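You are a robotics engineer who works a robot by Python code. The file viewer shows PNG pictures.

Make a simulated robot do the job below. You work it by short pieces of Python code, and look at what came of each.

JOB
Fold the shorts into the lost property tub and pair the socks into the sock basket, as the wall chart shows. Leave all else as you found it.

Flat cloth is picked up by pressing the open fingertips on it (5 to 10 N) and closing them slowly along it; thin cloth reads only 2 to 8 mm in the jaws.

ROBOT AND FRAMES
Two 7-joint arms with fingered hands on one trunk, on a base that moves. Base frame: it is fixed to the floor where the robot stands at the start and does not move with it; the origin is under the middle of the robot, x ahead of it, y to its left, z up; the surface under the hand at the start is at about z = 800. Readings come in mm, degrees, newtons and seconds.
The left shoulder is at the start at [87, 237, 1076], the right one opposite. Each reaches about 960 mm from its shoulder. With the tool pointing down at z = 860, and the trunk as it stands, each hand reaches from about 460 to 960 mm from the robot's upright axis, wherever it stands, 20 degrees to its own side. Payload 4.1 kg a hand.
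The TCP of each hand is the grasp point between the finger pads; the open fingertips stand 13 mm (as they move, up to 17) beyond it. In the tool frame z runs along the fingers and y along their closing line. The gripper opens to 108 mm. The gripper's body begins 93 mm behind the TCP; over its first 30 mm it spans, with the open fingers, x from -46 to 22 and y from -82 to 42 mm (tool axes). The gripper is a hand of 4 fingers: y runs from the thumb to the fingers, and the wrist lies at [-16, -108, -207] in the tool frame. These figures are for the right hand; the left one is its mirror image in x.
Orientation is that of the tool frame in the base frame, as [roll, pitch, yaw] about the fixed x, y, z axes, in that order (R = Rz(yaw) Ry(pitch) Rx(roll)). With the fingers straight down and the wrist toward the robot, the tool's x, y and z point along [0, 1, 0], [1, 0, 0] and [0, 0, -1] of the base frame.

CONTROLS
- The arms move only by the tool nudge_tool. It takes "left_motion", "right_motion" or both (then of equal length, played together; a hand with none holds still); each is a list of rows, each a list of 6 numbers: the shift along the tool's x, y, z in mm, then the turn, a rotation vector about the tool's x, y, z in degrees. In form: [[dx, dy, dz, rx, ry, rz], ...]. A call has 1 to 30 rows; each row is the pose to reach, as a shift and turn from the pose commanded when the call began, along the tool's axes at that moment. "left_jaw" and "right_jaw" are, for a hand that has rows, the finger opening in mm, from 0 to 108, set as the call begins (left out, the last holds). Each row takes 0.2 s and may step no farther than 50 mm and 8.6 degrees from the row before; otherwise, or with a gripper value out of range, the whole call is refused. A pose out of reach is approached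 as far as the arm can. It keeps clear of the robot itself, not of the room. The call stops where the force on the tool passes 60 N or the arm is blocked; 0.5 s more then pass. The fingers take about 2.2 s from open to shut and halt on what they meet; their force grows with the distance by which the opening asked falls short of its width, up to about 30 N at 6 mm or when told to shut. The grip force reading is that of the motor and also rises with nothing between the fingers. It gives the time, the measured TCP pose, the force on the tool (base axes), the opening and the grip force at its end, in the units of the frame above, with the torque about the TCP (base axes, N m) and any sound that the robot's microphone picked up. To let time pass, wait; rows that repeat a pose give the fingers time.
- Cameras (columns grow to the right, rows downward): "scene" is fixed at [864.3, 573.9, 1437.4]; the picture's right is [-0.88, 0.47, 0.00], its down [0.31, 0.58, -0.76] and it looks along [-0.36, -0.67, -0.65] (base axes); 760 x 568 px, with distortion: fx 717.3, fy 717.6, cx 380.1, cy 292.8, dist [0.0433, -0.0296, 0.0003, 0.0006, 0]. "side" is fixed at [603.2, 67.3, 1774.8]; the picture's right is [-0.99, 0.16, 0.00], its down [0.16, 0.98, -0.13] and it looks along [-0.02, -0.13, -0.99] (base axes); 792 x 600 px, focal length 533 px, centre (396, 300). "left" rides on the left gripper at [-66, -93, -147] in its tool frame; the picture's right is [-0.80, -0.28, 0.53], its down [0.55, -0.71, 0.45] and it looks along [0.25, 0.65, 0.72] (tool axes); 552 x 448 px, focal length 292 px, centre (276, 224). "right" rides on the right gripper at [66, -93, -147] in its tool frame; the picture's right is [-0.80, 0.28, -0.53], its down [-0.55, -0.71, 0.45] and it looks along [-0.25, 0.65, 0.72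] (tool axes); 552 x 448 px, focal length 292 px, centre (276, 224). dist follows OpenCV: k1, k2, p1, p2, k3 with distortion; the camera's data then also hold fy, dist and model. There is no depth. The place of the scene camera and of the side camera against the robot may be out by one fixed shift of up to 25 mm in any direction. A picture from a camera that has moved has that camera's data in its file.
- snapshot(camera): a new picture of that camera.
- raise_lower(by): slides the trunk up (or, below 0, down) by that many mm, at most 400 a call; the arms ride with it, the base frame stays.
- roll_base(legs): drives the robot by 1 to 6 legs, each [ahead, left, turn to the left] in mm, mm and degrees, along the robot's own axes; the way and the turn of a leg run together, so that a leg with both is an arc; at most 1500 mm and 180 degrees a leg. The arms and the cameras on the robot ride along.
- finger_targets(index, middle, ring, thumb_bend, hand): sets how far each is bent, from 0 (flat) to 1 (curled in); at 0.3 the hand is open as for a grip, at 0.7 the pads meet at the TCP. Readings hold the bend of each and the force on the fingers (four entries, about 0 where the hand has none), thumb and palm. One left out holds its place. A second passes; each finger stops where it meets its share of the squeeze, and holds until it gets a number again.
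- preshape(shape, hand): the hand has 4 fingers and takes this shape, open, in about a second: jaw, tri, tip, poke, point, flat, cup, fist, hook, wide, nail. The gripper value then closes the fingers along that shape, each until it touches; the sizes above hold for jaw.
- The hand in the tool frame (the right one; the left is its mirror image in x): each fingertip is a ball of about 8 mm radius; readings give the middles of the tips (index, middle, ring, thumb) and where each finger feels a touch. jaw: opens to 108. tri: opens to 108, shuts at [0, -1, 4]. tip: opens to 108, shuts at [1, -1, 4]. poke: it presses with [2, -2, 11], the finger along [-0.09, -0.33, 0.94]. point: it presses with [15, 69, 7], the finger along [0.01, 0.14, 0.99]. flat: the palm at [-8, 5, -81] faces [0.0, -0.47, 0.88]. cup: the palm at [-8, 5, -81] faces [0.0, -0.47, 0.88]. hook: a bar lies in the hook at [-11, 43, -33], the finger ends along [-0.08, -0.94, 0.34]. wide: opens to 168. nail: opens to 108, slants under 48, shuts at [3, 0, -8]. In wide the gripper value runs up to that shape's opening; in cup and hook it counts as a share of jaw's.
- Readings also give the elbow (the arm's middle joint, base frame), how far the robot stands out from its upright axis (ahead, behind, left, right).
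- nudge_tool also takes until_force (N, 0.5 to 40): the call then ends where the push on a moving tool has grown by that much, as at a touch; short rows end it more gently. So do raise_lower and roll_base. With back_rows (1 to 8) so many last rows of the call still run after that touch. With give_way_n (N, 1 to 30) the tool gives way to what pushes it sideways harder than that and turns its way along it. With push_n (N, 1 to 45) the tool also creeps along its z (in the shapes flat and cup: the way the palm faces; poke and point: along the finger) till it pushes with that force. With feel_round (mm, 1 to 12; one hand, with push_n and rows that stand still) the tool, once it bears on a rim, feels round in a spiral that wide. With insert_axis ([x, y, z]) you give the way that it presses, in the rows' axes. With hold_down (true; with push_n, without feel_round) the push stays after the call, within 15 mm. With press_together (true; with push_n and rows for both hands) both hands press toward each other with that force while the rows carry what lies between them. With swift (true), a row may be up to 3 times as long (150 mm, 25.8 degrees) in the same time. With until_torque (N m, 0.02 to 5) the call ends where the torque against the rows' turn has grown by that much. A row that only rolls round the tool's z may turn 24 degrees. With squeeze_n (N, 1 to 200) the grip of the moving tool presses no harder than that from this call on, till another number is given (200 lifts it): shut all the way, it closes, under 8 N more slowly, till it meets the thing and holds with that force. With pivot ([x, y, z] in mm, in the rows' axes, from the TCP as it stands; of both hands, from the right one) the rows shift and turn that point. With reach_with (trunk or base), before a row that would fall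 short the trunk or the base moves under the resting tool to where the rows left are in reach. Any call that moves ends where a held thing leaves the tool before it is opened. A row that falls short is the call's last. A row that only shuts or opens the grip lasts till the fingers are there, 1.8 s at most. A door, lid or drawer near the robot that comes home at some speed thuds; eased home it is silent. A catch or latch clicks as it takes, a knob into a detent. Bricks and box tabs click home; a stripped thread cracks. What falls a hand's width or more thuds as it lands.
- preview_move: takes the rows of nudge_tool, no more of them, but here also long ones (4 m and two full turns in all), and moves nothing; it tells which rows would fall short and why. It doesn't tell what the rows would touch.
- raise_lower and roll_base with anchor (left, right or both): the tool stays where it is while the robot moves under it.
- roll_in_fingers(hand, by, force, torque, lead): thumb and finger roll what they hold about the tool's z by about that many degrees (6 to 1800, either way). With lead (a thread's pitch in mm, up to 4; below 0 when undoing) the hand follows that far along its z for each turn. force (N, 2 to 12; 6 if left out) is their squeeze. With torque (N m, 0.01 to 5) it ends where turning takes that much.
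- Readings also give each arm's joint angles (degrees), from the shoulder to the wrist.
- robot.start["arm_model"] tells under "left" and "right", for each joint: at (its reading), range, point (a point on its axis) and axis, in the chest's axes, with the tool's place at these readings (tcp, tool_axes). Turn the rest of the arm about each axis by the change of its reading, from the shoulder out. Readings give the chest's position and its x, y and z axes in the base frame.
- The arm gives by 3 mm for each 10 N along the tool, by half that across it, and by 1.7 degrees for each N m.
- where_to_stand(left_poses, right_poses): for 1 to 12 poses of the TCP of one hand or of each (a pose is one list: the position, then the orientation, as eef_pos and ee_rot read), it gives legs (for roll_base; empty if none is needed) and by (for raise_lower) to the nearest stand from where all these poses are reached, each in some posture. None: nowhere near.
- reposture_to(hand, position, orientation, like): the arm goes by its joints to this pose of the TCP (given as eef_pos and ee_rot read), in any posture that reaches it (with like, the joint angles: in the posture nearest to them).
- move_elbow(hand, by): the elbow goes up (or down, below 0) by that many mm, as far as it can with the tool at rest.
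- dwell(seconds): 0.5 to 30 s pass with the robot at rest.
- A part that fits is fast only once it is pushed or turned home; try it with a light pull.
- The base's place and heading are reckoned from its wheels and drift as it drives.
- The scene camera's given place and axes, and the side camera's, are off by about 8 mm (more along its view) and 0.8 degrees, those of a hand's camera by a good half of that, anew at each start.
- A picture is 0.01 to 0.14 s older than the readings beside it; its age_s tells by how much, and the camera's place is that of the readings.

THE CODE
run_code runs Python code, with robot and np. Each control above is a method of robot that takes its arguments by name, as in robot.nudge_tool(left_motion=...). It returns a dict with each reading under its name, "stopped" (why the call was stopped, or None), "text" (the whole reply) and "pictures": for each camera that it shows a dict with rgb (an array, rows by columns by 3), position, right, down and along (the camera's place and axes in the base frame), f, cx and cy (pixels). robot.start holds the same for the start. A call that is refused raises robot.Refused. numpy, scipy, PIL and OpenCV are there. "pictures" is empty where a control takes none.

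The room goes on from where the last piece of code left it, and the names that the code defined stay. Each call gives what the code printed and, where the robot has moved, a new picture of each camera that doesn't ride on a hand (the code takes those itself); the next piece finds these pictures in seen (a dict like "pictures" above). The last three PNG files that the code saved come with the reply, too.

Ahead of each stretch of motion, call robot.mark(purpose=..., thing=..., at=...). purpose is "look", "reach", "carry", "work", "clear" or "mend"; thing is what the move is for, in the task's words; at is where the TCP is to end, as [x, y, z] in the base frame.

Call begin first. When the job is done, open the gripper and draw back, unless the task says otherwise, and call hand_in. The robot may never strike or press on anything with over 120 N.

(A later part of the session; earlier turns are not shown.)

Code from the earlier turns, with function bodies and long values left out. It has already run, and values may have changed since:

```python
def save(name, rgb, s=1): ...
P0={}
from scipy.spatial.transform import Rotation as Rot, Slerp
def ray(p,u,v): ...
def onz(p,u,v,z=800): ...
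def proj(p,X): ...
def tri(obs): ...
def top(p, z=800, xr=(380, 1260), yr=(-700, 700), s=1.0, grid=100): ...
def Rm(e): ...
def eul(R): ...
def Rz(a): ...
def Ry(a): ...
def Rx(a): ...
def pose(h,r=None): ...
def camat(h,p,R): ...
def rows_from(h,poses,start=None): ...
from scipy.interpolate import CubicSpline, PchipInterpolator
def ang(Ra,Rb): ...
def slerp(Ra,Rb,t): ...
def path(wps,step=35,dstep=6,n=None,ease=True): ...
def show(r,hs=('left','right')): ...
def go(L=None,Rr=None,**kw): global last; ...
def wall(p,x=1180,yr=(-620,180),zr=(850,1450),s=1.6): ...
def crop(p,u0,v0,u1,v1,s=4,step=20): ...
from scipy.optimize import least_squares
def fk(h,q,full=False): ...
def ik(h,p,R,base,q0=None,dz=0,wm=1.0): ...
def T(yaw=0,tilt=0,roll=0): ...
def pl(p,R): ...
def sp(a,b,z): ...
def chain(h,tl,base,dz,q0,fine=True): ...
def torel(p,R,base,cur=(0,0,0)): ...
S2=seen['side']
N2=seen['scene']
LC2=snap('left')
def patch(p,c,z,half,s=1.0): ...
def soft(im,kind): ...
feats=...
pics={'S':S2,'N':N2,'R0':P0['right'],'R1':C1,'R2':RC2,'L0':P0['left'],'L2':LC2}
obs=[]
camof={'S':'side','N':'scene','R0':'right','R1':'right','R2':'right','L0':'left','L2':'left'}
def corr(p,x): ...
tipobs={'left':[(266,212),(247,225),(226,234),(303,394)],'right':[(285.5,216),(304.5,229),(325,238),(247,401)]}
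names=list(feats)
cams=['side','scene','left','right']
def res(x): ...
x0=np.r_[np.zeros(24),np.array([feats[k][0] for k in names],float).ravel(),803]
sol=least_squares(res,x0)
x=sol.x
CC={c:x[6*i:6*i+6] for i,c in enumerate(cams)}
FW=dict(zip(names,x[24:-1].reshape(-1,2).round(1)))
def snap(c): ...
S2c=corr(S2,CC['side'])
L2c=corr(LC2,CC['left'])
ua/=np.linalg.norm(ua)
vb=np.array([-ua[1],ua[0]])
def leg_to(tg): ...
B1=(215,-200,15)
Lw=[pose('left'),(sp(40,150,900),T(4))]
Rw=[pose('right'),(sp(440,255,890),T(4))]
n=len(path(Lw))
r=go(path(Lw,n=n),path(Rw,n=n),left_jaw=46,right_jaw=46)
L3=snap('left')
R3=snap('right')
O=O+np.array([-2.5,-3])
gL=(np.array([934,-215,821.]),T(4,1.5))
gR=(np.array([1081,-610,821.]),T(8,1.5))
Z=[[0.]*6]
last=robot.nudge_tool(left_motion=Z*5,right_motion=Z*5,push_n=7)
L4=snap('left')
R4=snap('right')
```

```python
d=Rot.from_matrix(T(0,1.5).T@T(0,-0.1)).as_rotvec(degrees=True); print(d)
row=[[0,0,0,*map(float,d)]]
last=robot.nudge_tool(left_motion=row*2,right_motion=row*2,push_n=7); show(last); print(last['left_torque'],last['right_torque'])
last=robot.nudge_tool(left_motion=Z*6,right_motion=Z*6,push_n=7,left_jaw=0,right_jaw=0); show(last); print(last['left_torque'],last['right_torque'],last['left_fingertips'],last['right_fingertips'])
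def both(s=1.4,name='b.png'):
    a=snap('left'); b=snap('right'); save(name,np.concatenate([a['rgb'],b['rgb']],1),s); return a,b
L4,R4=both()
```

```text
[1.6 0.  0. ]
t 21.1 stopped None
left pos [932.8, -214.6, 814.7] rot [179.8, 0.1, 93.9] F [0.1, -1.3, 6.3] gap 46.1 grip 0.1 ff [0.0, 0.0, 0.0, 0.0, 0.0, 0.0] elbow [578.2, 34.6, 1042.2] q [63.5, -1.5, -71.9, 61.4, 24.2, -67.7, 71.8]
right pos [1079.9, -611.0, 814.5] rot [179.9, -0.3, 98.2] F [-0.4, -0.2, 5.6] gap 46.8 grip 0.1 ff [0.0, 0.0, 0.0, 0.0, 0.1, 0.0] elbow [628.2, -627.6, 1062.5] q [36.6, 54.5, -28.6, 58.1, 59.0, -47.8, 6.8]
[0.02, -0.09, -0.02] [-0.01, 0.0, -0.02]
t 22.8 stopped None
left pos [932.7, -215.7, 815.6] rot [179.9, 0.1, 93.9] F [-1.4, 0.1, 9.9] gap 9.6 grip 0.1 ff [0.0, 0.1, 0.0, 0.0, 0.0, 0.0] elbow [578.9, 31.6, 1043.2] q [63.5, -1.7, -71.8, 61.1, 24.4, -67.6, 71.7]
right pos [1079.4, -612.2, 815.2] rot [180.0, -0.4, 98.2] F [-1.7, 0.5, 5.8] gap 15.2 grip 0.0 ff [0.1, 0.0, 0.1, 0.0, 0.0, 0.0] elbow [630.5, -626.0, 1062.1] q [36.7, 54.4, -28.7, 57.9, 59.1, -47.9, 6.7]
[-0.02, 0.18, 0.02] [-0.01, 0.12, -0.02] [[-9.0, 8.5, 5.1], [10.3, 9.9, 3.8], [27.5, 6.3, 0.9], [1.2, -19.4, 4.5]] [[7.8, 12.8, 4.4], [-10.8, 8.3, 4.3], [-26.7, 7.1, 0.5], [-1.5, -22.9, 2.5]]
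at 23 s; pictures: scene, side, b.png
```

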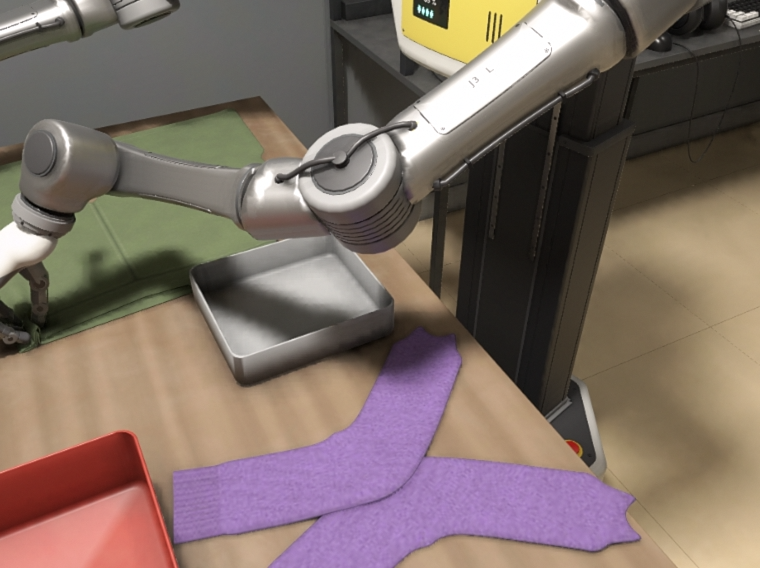

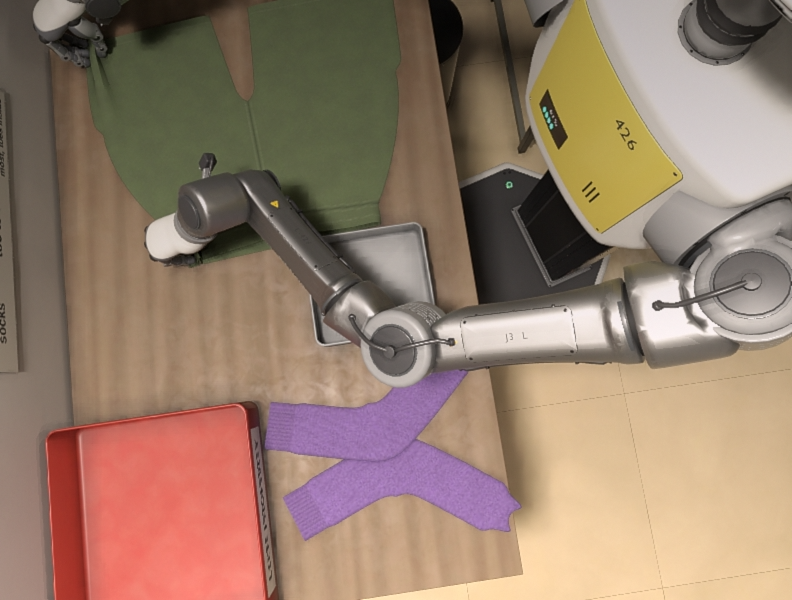

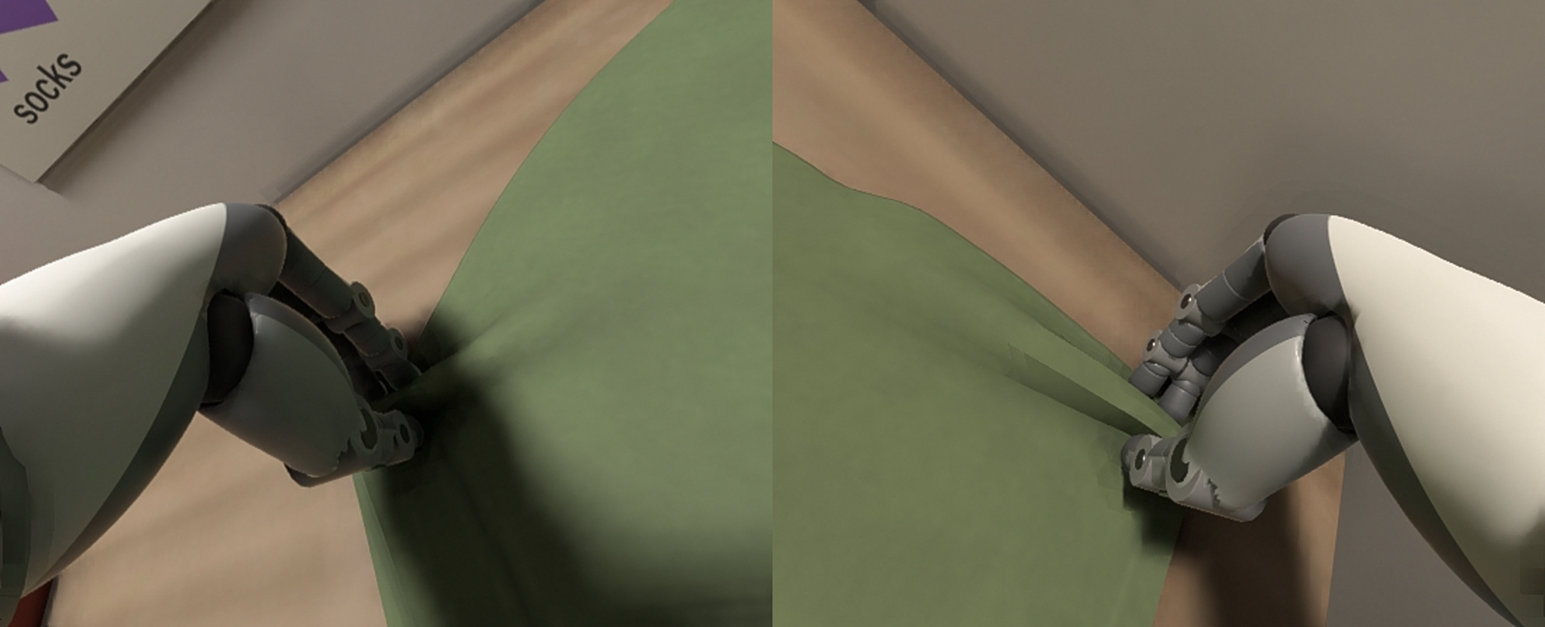

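```python
last=robot.nudge_tool(left_motion=Z*4,right_motion=Z*4,push_n=4,left_jaw=0,right_jaw=0); show(last); print(last['left_torque'],last['right_torque'],last['left_fingertips'],last['right_fingertips'])
L4,R4=both()
```

```text
t 25.3 stopped None
left pos [933.6, -215.7, 815.8] rot [179.9, 0.0, 93.8] F [-0.5, -3.6, 4.7] gap 0.0 grip 30.1 ff [0.0, 0.0, 0.1, 0.1, 0.0, 0.0] elbow [577.0, 38.3, 1044.2] q [63.4, -1.4, -71.7, 61.9, 24.3, -68.0, 71.7]
right pos [1079.3, -610.2, 814.4] rot [179.8, -0.4, 98.2] F [-0.9, -0.7, 3.4] gap 0.0 grip 30.2 ff [0.0, 0.0, 0.0, 0.1, 0.0, 0.0] elbow [630.2, -628.5, 1061.9] q [36.3, 54.7, -28.5, 58.8, 58.7, -47.9, 7.4]
[0.02, 0.03, 0.0] [-0.01, 0.04, -0.01] [[-8.9, 1.3, 3.3], [9.3, 4.7, 5.2], [26.7, 0.1, 1.4], [0.3, -14.6, 3.7]] [[8.7, -1.3, 2.8], [-10.2, 0.6, 4.6], [-27.1, 0.2, 1.2], [0.3, -15.1, 2.7]]
at 25 s; pictures: scene, side, b.png
```

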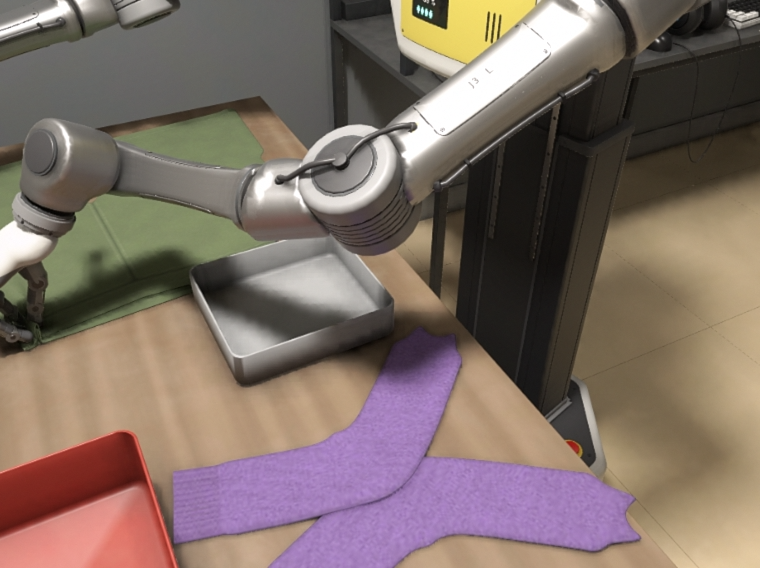

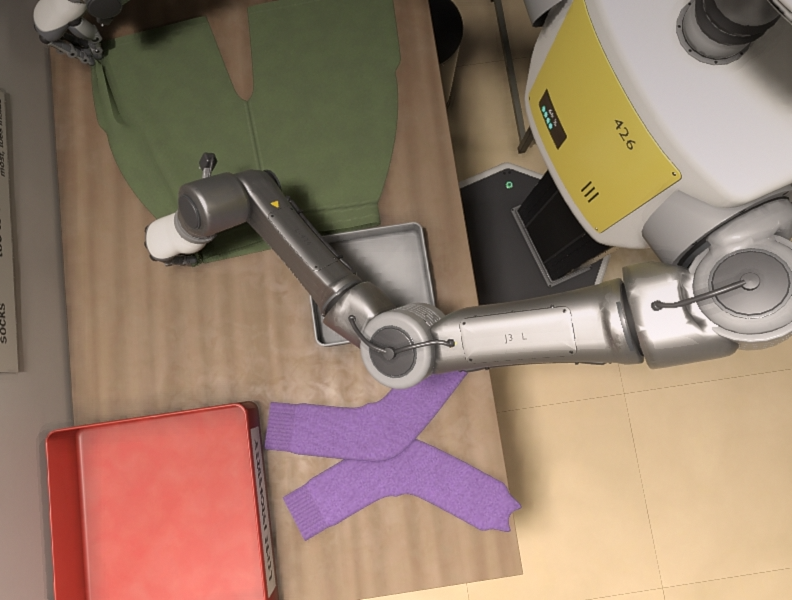

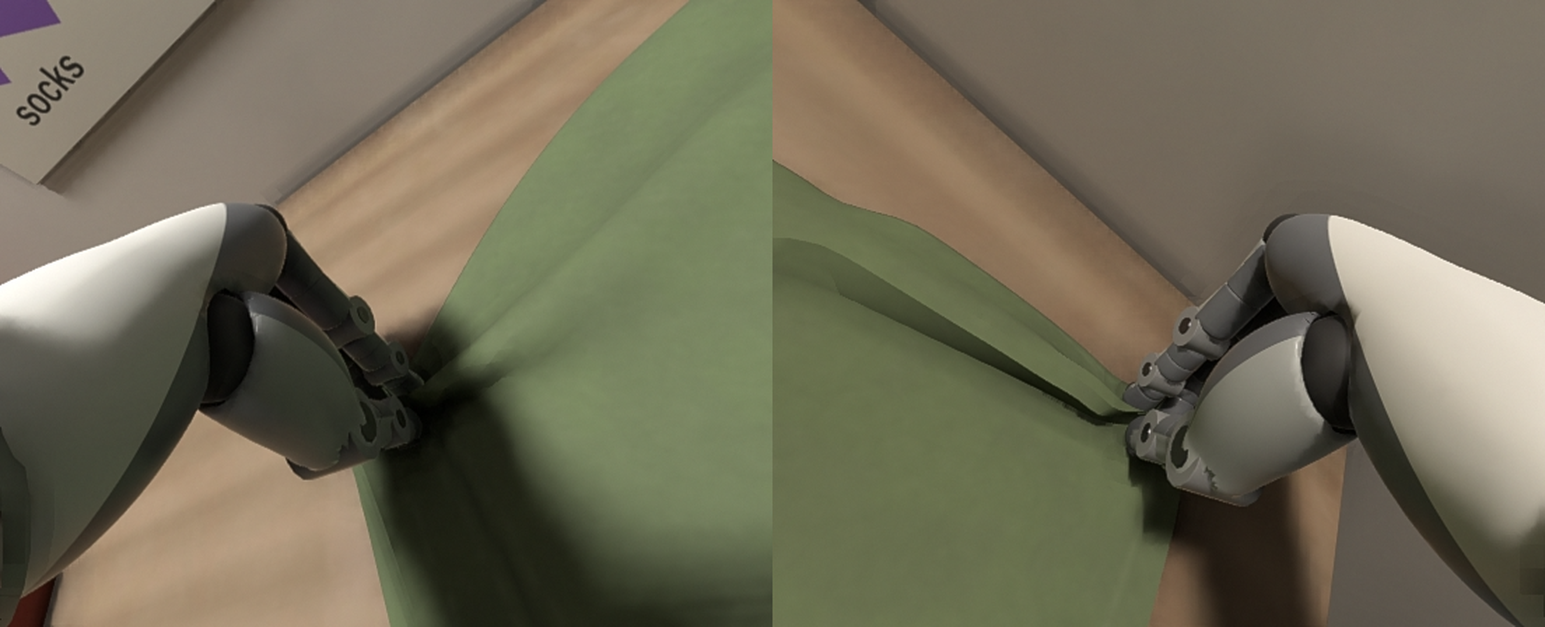

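```python
O=O+np.array([8,0])
def ab(p): return ((p[:2]-O)@ua,(p[:2]-O)@vb)
aL,bL=ab(pose('left')[0]); aR,bR=ab(pose('right')[0]); print(aL,bL,aR,bR)
def arcpose(t):
    # t in degrees 0..180
    c,s=np.cos(np.radians(t)),np.sin(np.radians(t)); f=t/180
    tilt=-12*np.clip((f-0.25)/0.5,0,1)
    L=(sp(aL+2*s,bL*c,815+ (0.86*(bL-8))*s+12*f),T(4-2*f,tilt/2))
    R=(sp(aR-2*s,bR*c,815+ (0.88*(bR-8))*s+12*f),T(8-4*f,tilt))
    return L,R
ts=[3,9,17,26,35,44,53,62,71,80]
robot.mark(purpose='work',thing='shorts',at=arcpose(180)[1][0].round().tolist())
r=go([arcpose(t)[0] for t in ts],[arcpose(t)[1] for t in ts])
L4,R4=both()
```

```text
35.61605677286656 153.2414973169864 440.0235876128986 268.6247240003678
t 28.6 stopped None
left pos [806.3, -224.5, 943.9] rot [-177.9, 0.2, 92.9] F [0.1, -0.7, -0.7] gap 0.0 grip 30.0 ff [0.0, 0.0, 0.1, 0.0, 0.0, 0.1] elbow [591.0, 102.0, 1076.1] q [66.4, 9.0, -68.9, 101.9, 31.2, -96.9, 82.5]
right pos [856.0, -623.0, 1042.2] rot [-175.1, 0.3, 96.0] F [0.3, 0.5, -1.1] gap 0.0 grip 30.0 ff [0.0, 0.0, 0.1, 0.1, 0.0, 0.0] elbow [452.2, -780.5, 1220.4] q [-9.4, 89.7, 12.6, 117.8, 72.4, -66.8, 37.0]
at 29 s; pictures: scene, side, b.png
```

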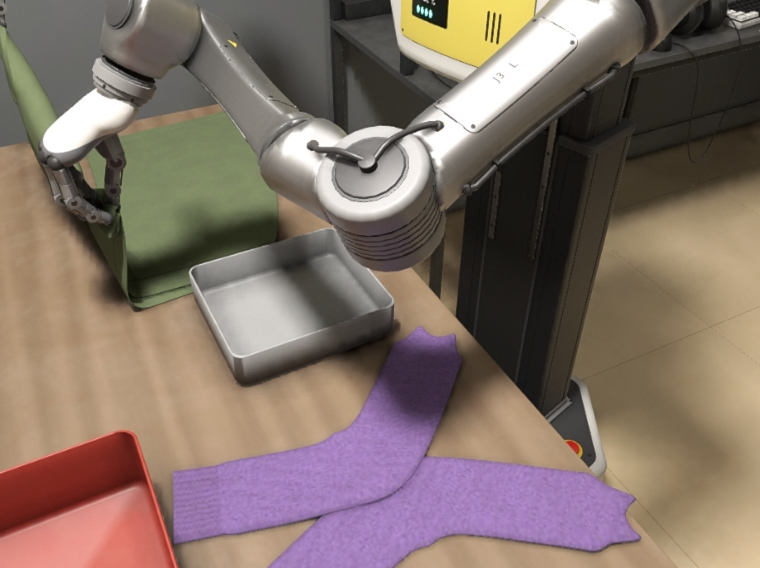

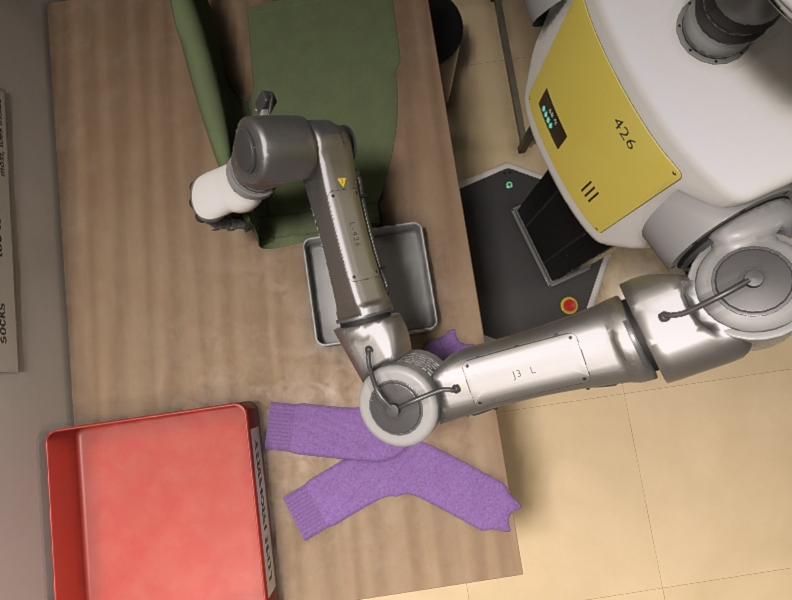

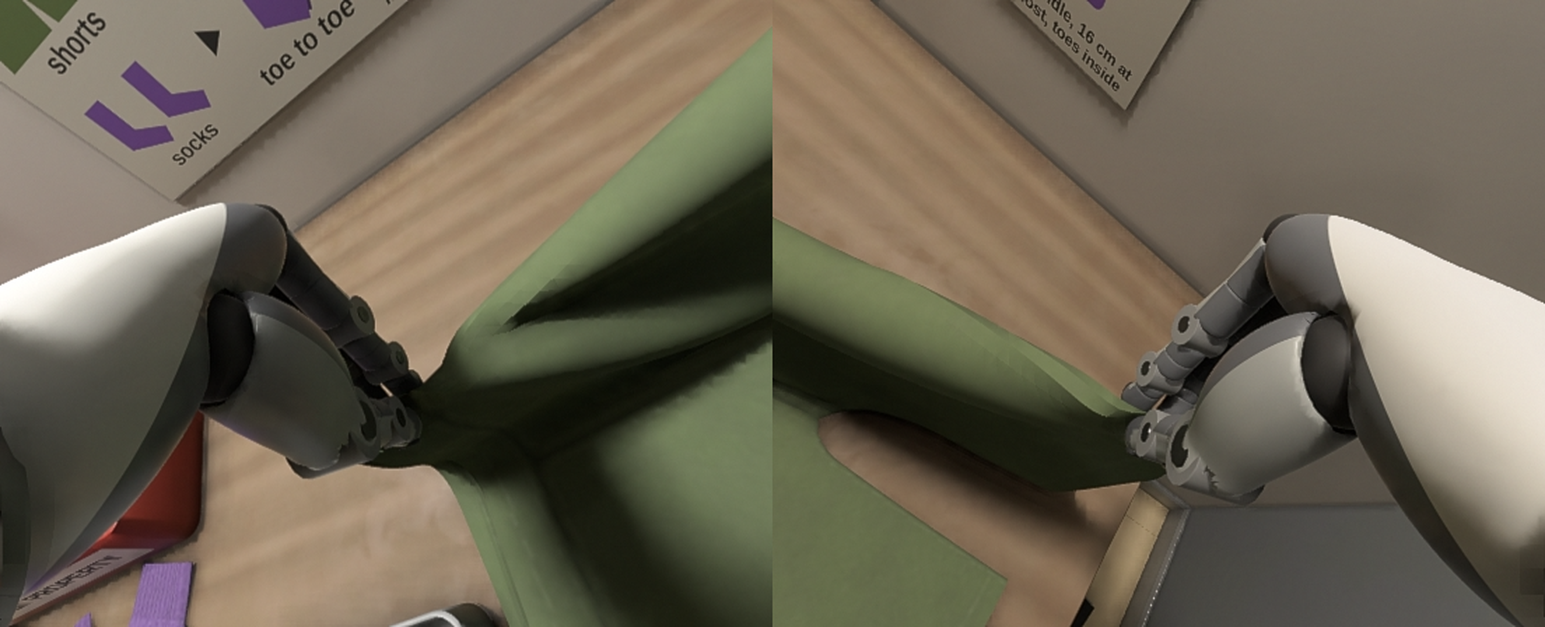

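```python
def arc2(t):
    c,s=np.cos(np.radians(t)),np.sin(np.radians(t)); f=t/180
    tilt=-12*np.clip((f-0.25)/0.5,0,1)
    g=np.clip((t-80)/100,0,1)
    L=(sp(aL+2*s-2*g,(bL-14*g)*c,815+ (0.86*(bL-8))*s*(1-0.15*g)+13*f),T(4-2*f,tilt/2))
    R=(sp(aR-2*s+2*g,(bR-14*g)*c,815+ (0.88*(bR-8))*s*(1-0.15*g)+13*f),T(8-4*f,tilt))
    return L,R
ts=[86,94,102,110,118,126,134,142,150,158,165,171,176,179]
Lp=[arc2(t)[0] for t in ts]; Rp=[arc2(t)[1] for t in ts]
pv=robot.preview_move(left_motion=rows_from('left',Lp),right_motion=rows_from('right',Rp))['text']; print(pv)
if pv.startswith('every'):
    r=go(Lp,Rp)
    L4,R4=both()
```

```text
right hand would fall short: row 8, 9, 10 (row 8: joint 1, 4 at its end (1 is at the shoulder); short by 12.0 mm and 0.0 degrees; another posture of the arm reaches the last pose; with reach_with the robot looks for a place from which the rows are in reach)
left fingertips at the last pose, as now bent (base frame): [[643.0, -247.0, 824.0], [645.0, -229.0, 823.0], [640.0, -211.0, 827.0], [627.0, -239.0, 826.0]]
right fingertips at the last pose, as now bent (base frame): [[557.0, -645.0, 829.0], [561.0, -663.0, 827.0], [561.0, -680.0, 831.0], [544.0, -654.0, 832.0]]
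at 30 s; pictures: scene, side
```

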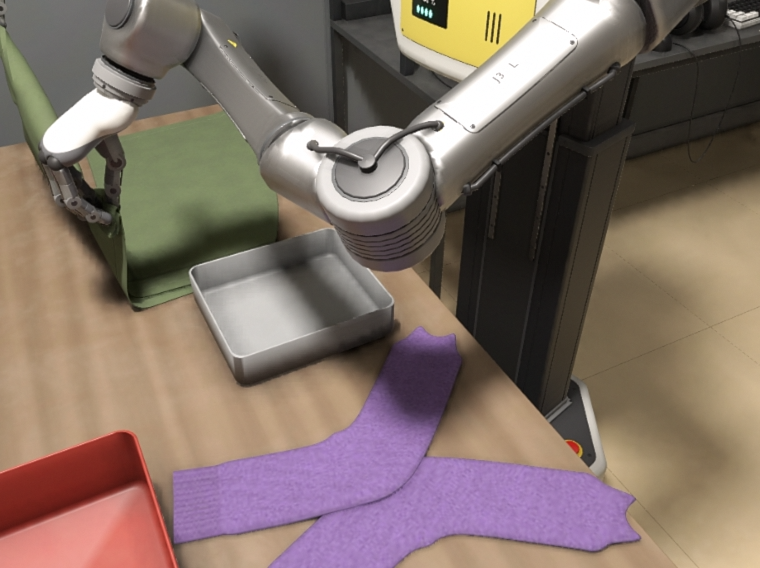

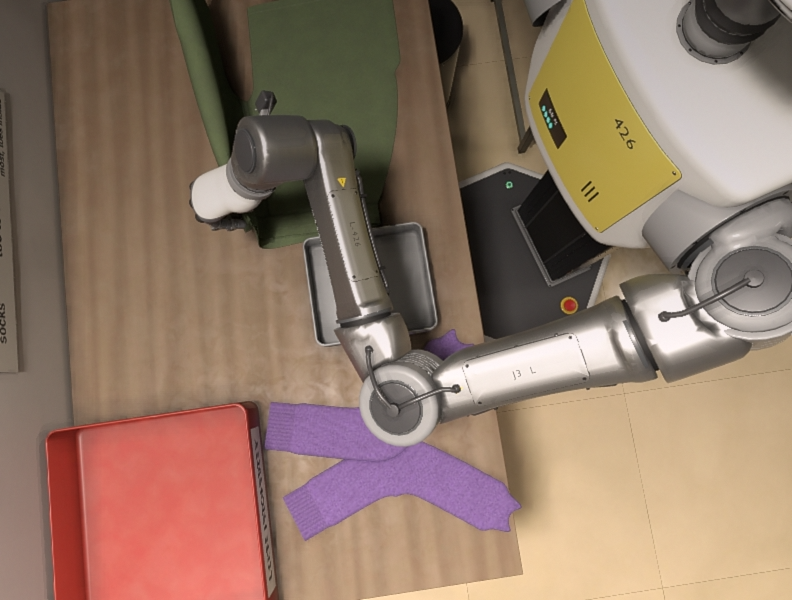

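```python
def arc2(t,ty=-18,yw=16):
    c,s=np.cos(np.radians(t)),np.sin(np.radians(t)); f=t/180
    g=np.clip((t-80)/100,0,1); g2=np.clip((t-80)/55,0,1)
    L=(sp(aL+2*s-2*g,(bL-14*g)*c,815+ (0.86*(bL-8))*s*(1-0.15*g)+13*f),T(4-2*f,-2.3-4*g2))
    R=(sp(aR-2*s+2*g,(bR-14*g)*c,815+ (0.88*(bR-8))*s*(1-0.15*g)+13*f),T(6+(yw-6)*g2,-4.7+(ty+4.7)*g2))
    return L,R
for ty,yw in [(-16,10),(-18,14),(-22,10),(-14,22),(-22,18)]:
    Lp=[arc2(t,ty,yw)[0] for t in ts]; Rp=[arc2(t,ty,yw)[1] for t in ts]
    Lx=Lp+[(Lp[-1][0]+[-20*k,0,0],Lp[-1][1]) for k in (1,2,3,4)]; Rx_=Rp+[(Rp[-1][0]+[-20*k,0,0],Rp[-1][1]) for k in (1,2,3,4)]
    print(ty,yw,robot.preview_move(left_motion=rows_from('left',Lx),right_motion=rows_from('right',Rx_))['text'].split('\n')[0])
```

```text
-16 10 right hand would fall short: row 18 (row 18: joint 1, 4 at its end (1 is at the shoulder); short by 18.0 mm and 0.0 degrees; another posture of the arm reaches the last pose; with reach_with the robot looks for a place from which the rows are in reach)
-18 14 right hand would fall short: row 18 (row 18: joint 1, 4 at its end (1 is at the shoulder); short by 11.0 mm and 0.0 degrees; another posture of the arm reaches the last pose; with reach_with the robot looks for a place from which the rows are in reach)
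-22 10 right hand would fall short: row 18 (row 18: joint 1, 4 at its end (1 is at the shoulder); short by 9.0 mm and 0.0 degrees; another posture of the arm reaches the last pose; with reach_with the robot looks for a place from which the rows are in reach)
-14 22 every row is in reach
-22 18 right hand would fall short: row 18 (row 18: joint 1, 4 at its end (1 is at the shoulder); short by 6.0 mm and 0.0 degrees; another posture of the arm reaches the last pose; with reach_with the robot looks for a place from which the rows are in reach)
at 30 s; pictures: scene, side
```

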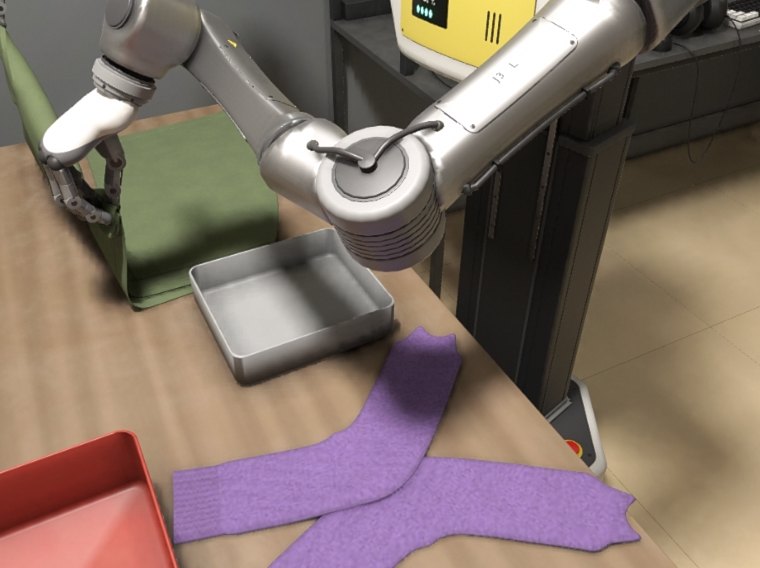

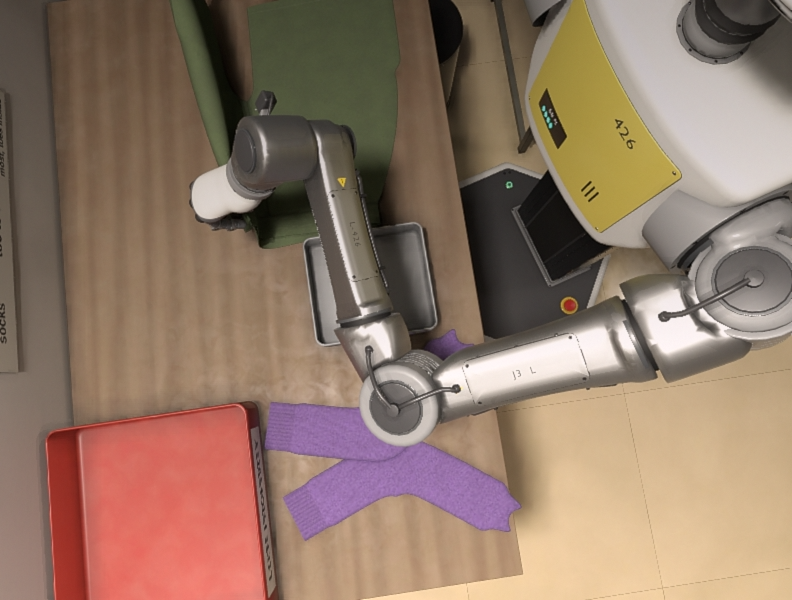

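```python
Lp=[arc2(t,-16,10)[0] for t in ts]; Rp=[arc2(t,-16,10)[1] for t in ts]
r=go(Lp,Rp)
L4,R4=both()
S=snap('side'); save('a.png',top(S,z=808,xr=(420,1000),yr=(-740,-120),s=1.6))
```

```text
t 34.1 stopped None
left pos [640.1, -238.1, 829.5] rot [-173.3, -0.1, 92.2] F [-1.6, -1.3, 1.1] gap 0.0 grip 29.9 ff [0.0, 0.0, 0.1, 0.0, 0.1, 0.1] elbow [587.6, 115.4, 1070.9] q [67.8, 11.1, -95.8, 119.3, 31.1, -95.6, 112.6]
right pos [561.1, -654.0, 832.0] rot [-164.2, 0.1, 100.0] F [0.0, 1.1, -0.1] gap 0.0 grip 29.3 ff [0.0, 0.1, 0.0, 0.0, 0.1, 0.0] elbow [185.7, -749.4, 1104.7] q [-53.7, 53.7, 22.9, 139.7, 48.9, -64.0, 20.2]
at 34 s; pictures: scene, side, b.png, a.png
```

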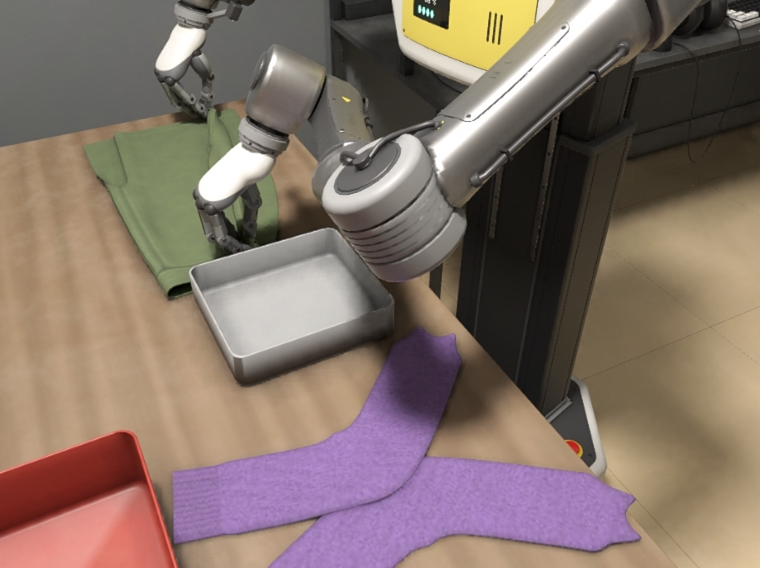

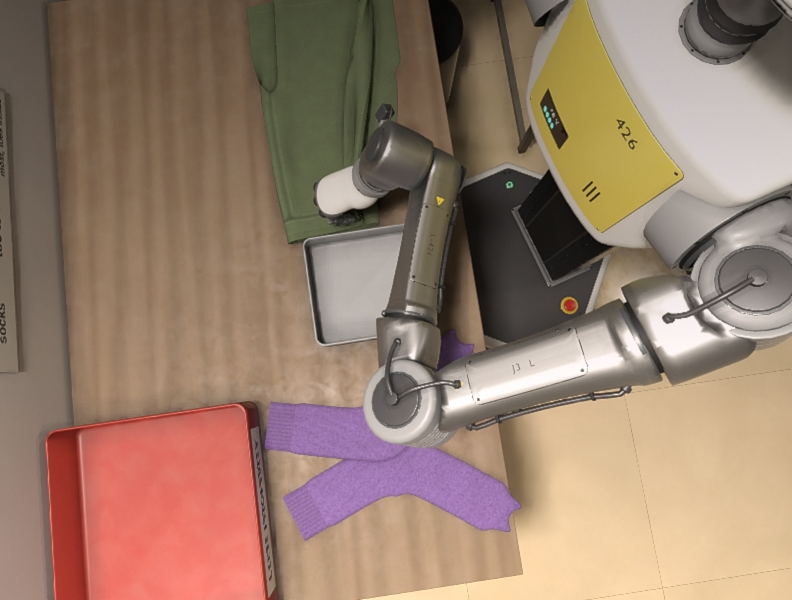

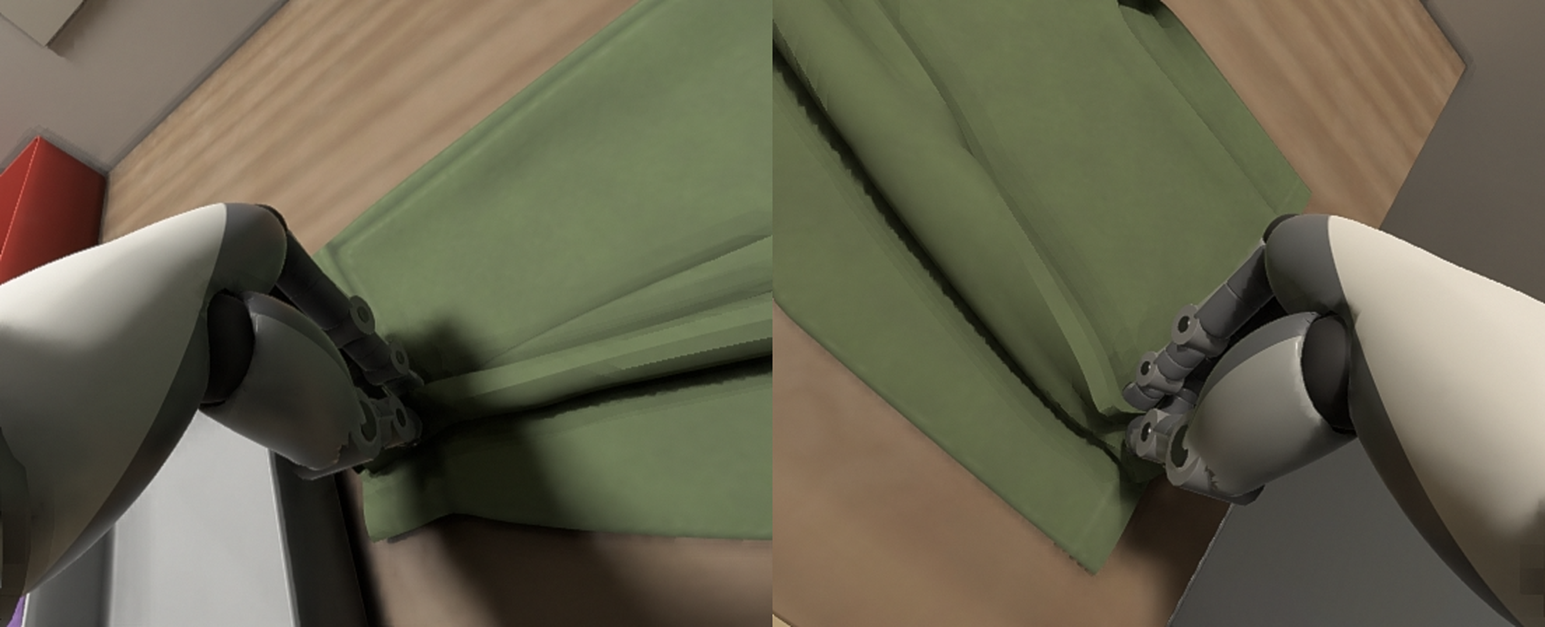

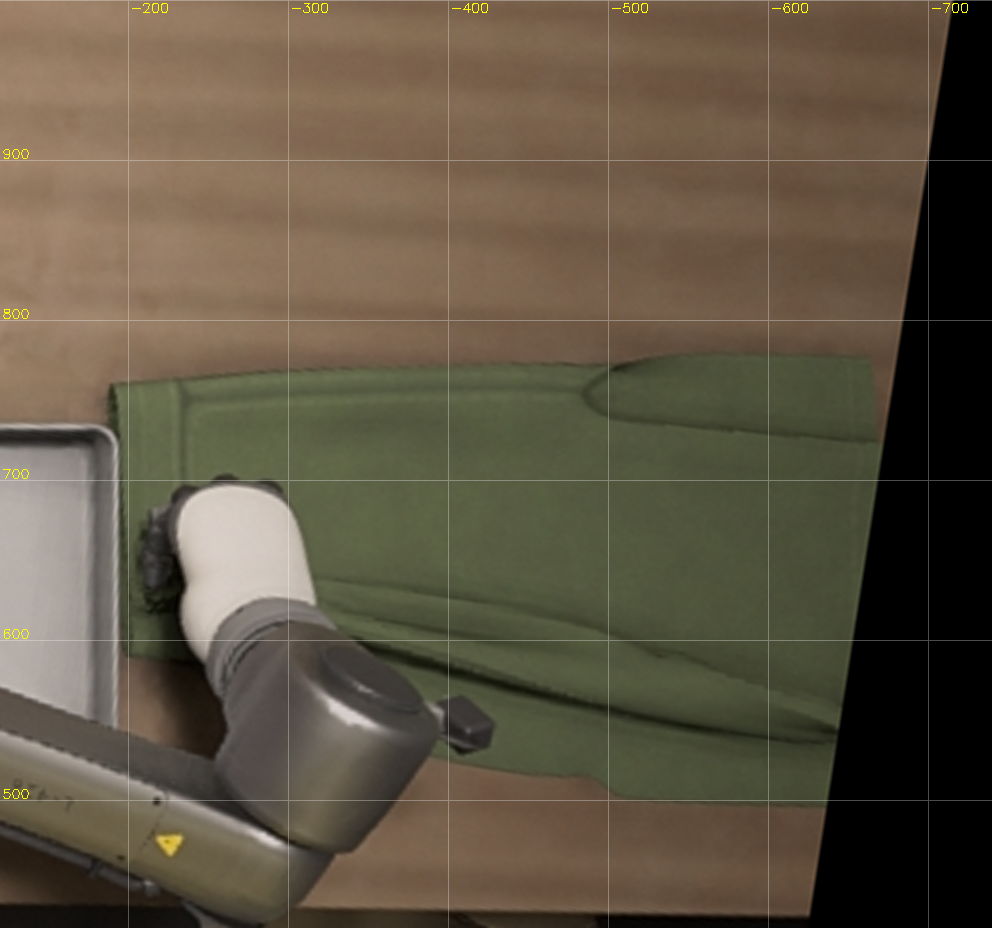

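```python
def W2(bl,hl,br,hr,yl=3,tl=-3,yr=7,tr=-6):
    return (sp(aL,bl+7,809+hl),T(yl,tl)),(sp(aR,br+7,809+hr),T(yr,tr))
wp=[(pose('left'),pose('right')),W2(-85,92,-150,165,2,-5,10,-16),W2(-5,130,-10,243,3,-2,7,-5),W2(35,112,45,222,3,0,7,-2),W2(-15,106,-30,212,3,-2,7,-6),W2(-55,66,-118,122,3,-3,8,-10),W2(-92,28,-198,32,3,-4,8,-12)]
def path2(wp,step=32,dstep=6,n=None,ease=True):
    d=[max(max(np.linalg.norm(b[k][0]-a[k][0])/step,ang(a[k][1],b[k][1])/dstep) for k in (0,1)) for a,b in zip(wp[:-1],wp[1:])]
    d=np.maximum(d,1e-3); s=np.r_[0,np.cumsum(d)]
    f=[PchipInterpolator(s,np.array([w[k][0] for w in wp]),axis=0) for k in (0,1)]
    if n is None: n=max(1,int(np.ceil(s[-1]*(1.1 if ease else 1))))
    out=([],[])
    for j in range(1,n+1):
        t=j/n
        if ease and n>3: t=t-0.2*np.sin(2*np.pi*t)/(2*np.pi)
        x=min(t*s[-1],s[-1]); i=min(np.searchsorted(s,x,side='right')-1,len(d)-1)
        for k in (0,1): out[k].append((f[k](x),slerp(wp[i][k][1],wp[i+1][k][1],(x-s[i])/d[i])))
    return out
def pre2(Lp=None,Rp=None):
    a={}
    if Lp is not None: a['left_motion']=rows_from('left',Lp)
    if Rp is not None: a['right_motion']=rows_from('right',Rp)
    t=robot.preview_move(**a)['text']; t='\n'.join(l for l in t.split('\n') if 'fingertips' not in l); print(t); return t.startswith('every')
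Lp,Rp=path2(wp,step=30); print(len(Lp))
if pre2(Lp,Rp):
    robot.mark(purpose='mend',thing='shorts',at=Rp[-1][0].round().tolist())
    r=go(Lp,Rp)
    L4,R4=both()
    S=snap('side'); save('a.png',top(S,z=808,xr=(420,1000),yr=(-740,-120),s=1.6))
```

```text
27
every row is in reach
t 40.7 stopped None
left pos [696.7, -233.3, 837.0] rot [-176.4, 0.0, 92.9] F [0.6, -0.1, -0.5] gap 0.0 grip 29.8 ff [0.1, 0.1, 0.0, 0.0, 0.0, 0.1] elbow [593.1, 121.1, 1086.0] q [69.4, 12.3, -93.7, 113.1, 30.2, -91.0, 108.2]
right pos [618.6, -643.8, 841.1] rot [-168.2, -0.1, 98.0] F [-0.4, 0.6, 0.5] gap 0.0 grip 29.8 ff [0.1, 0.0, 0.0, 0.1, 0.1, 0.0] elbow [237.6, -776.5, 1124.9] q [-50.0, 62.9, 18.6, 136.7, 46.3, -57.5, 31.0]
at 41 s; pictures: scene, side, b.png, a.png
```

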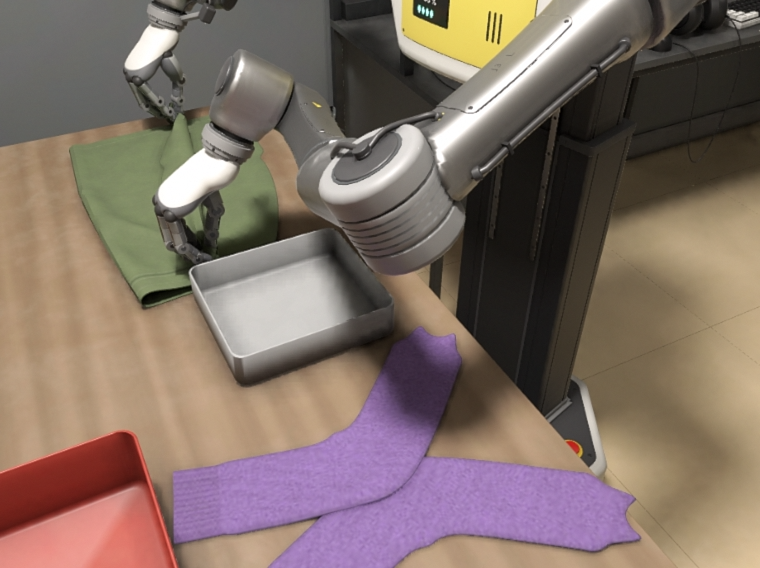

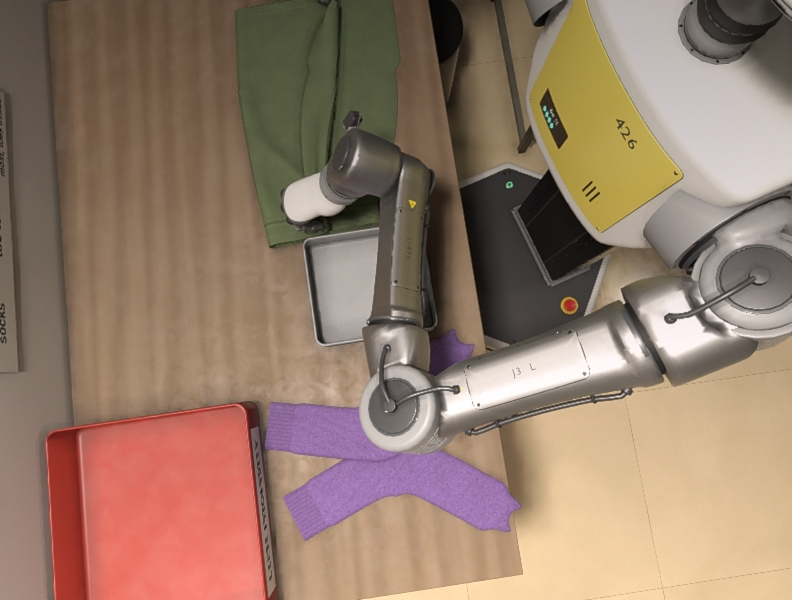

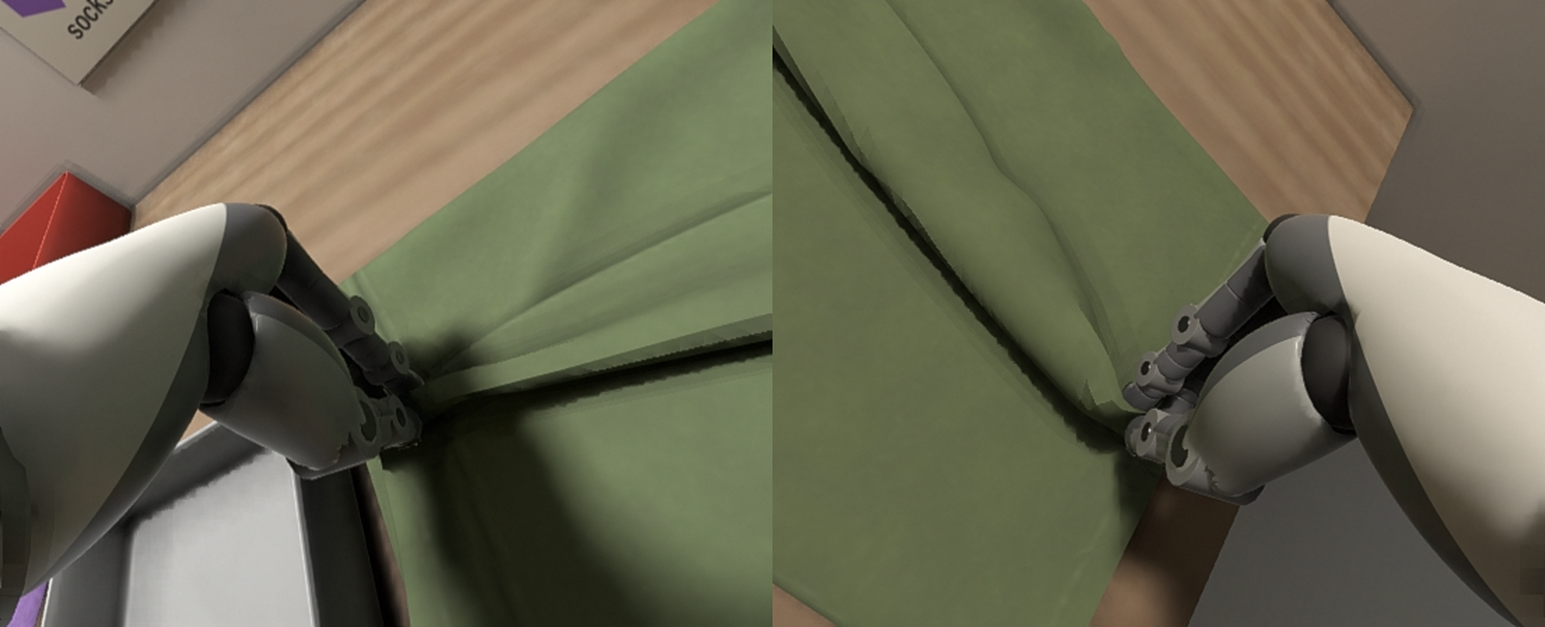

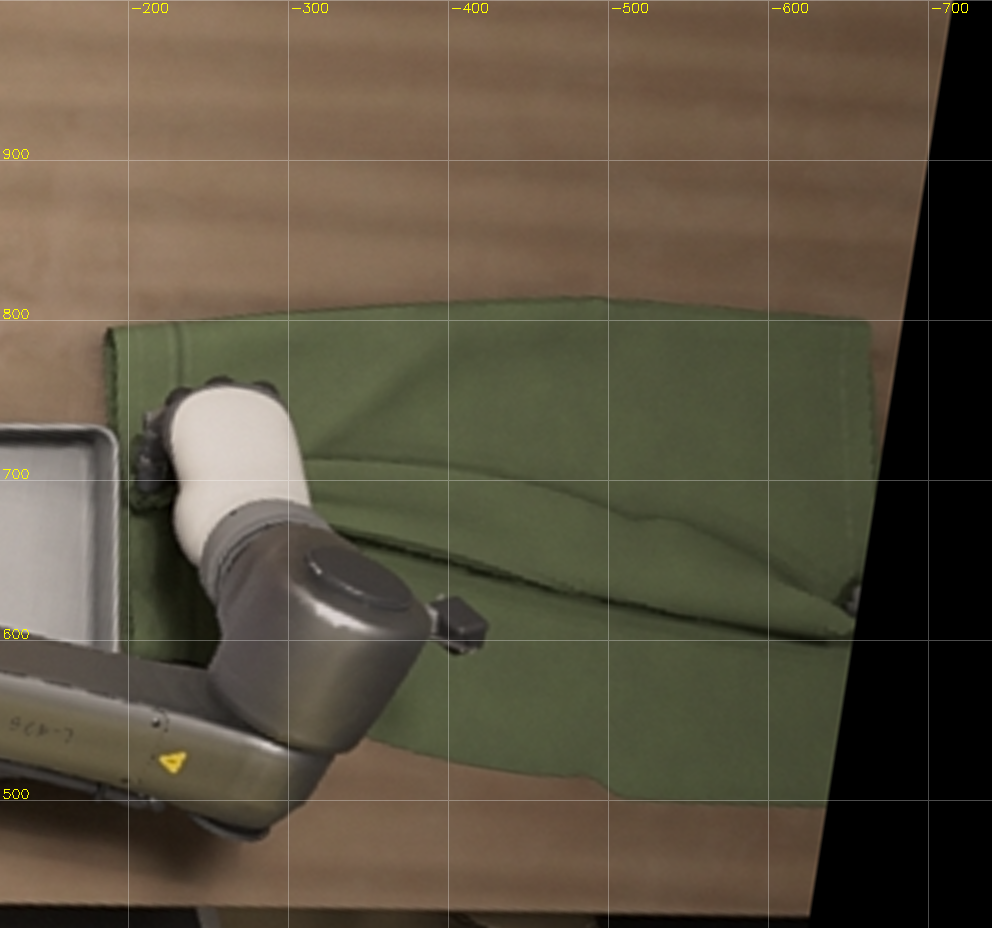

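```python
pl_,Rl=pose('left'); pr_,Rr0=pose('right')
Lp,Rp=path2([((pl_,Rl),(pr_,Rr0)),((pl_+[-27,-1,-8],Rl),(pr_+[-26,-4,-10],Rr0))],n=4)
robot.mark(purpose='work',thing='shorts',at=Rp[-1][0].round().tolist())
r=go(Lp,Rp)
L4,R4=both()
S=snap('side'); save('a.png',top(S,z=808,xr=(420,1000),yr=(-740,-120),s=1.6))
```

```text
t 42.0 stopped None
left pos [669.9, -233.7, 829.8] rot [-176.5, 0.0, 92.8] F [-0.3, -1.1, 0.3] gap 0.0 grip 30.3 ff [0.0, 0.0, 0.1, 0.0, 0.1, 0.0] elbow [586.1, 119.3, 1069.7] q [67.4, 11.9, -95.5, 116.1, 27.9, -93.9, 110.5]
right pos [592.7, -647.6, 829.8] rot [-168.3, -0.1, 98.1] F [1.0, 1.4, 0.3] gap 0.0 grip 30.2 ff [0.0, 0.1, 0.1, 0.0, 0.0, 0.0] elbow [209.0, -768.1, 1129.1] q [-53.6, 59.8, 18.8, 137.6, 44.3, -55.6, 28.9]
at 42 s; pictures: scene, side, b.png, a.png
```

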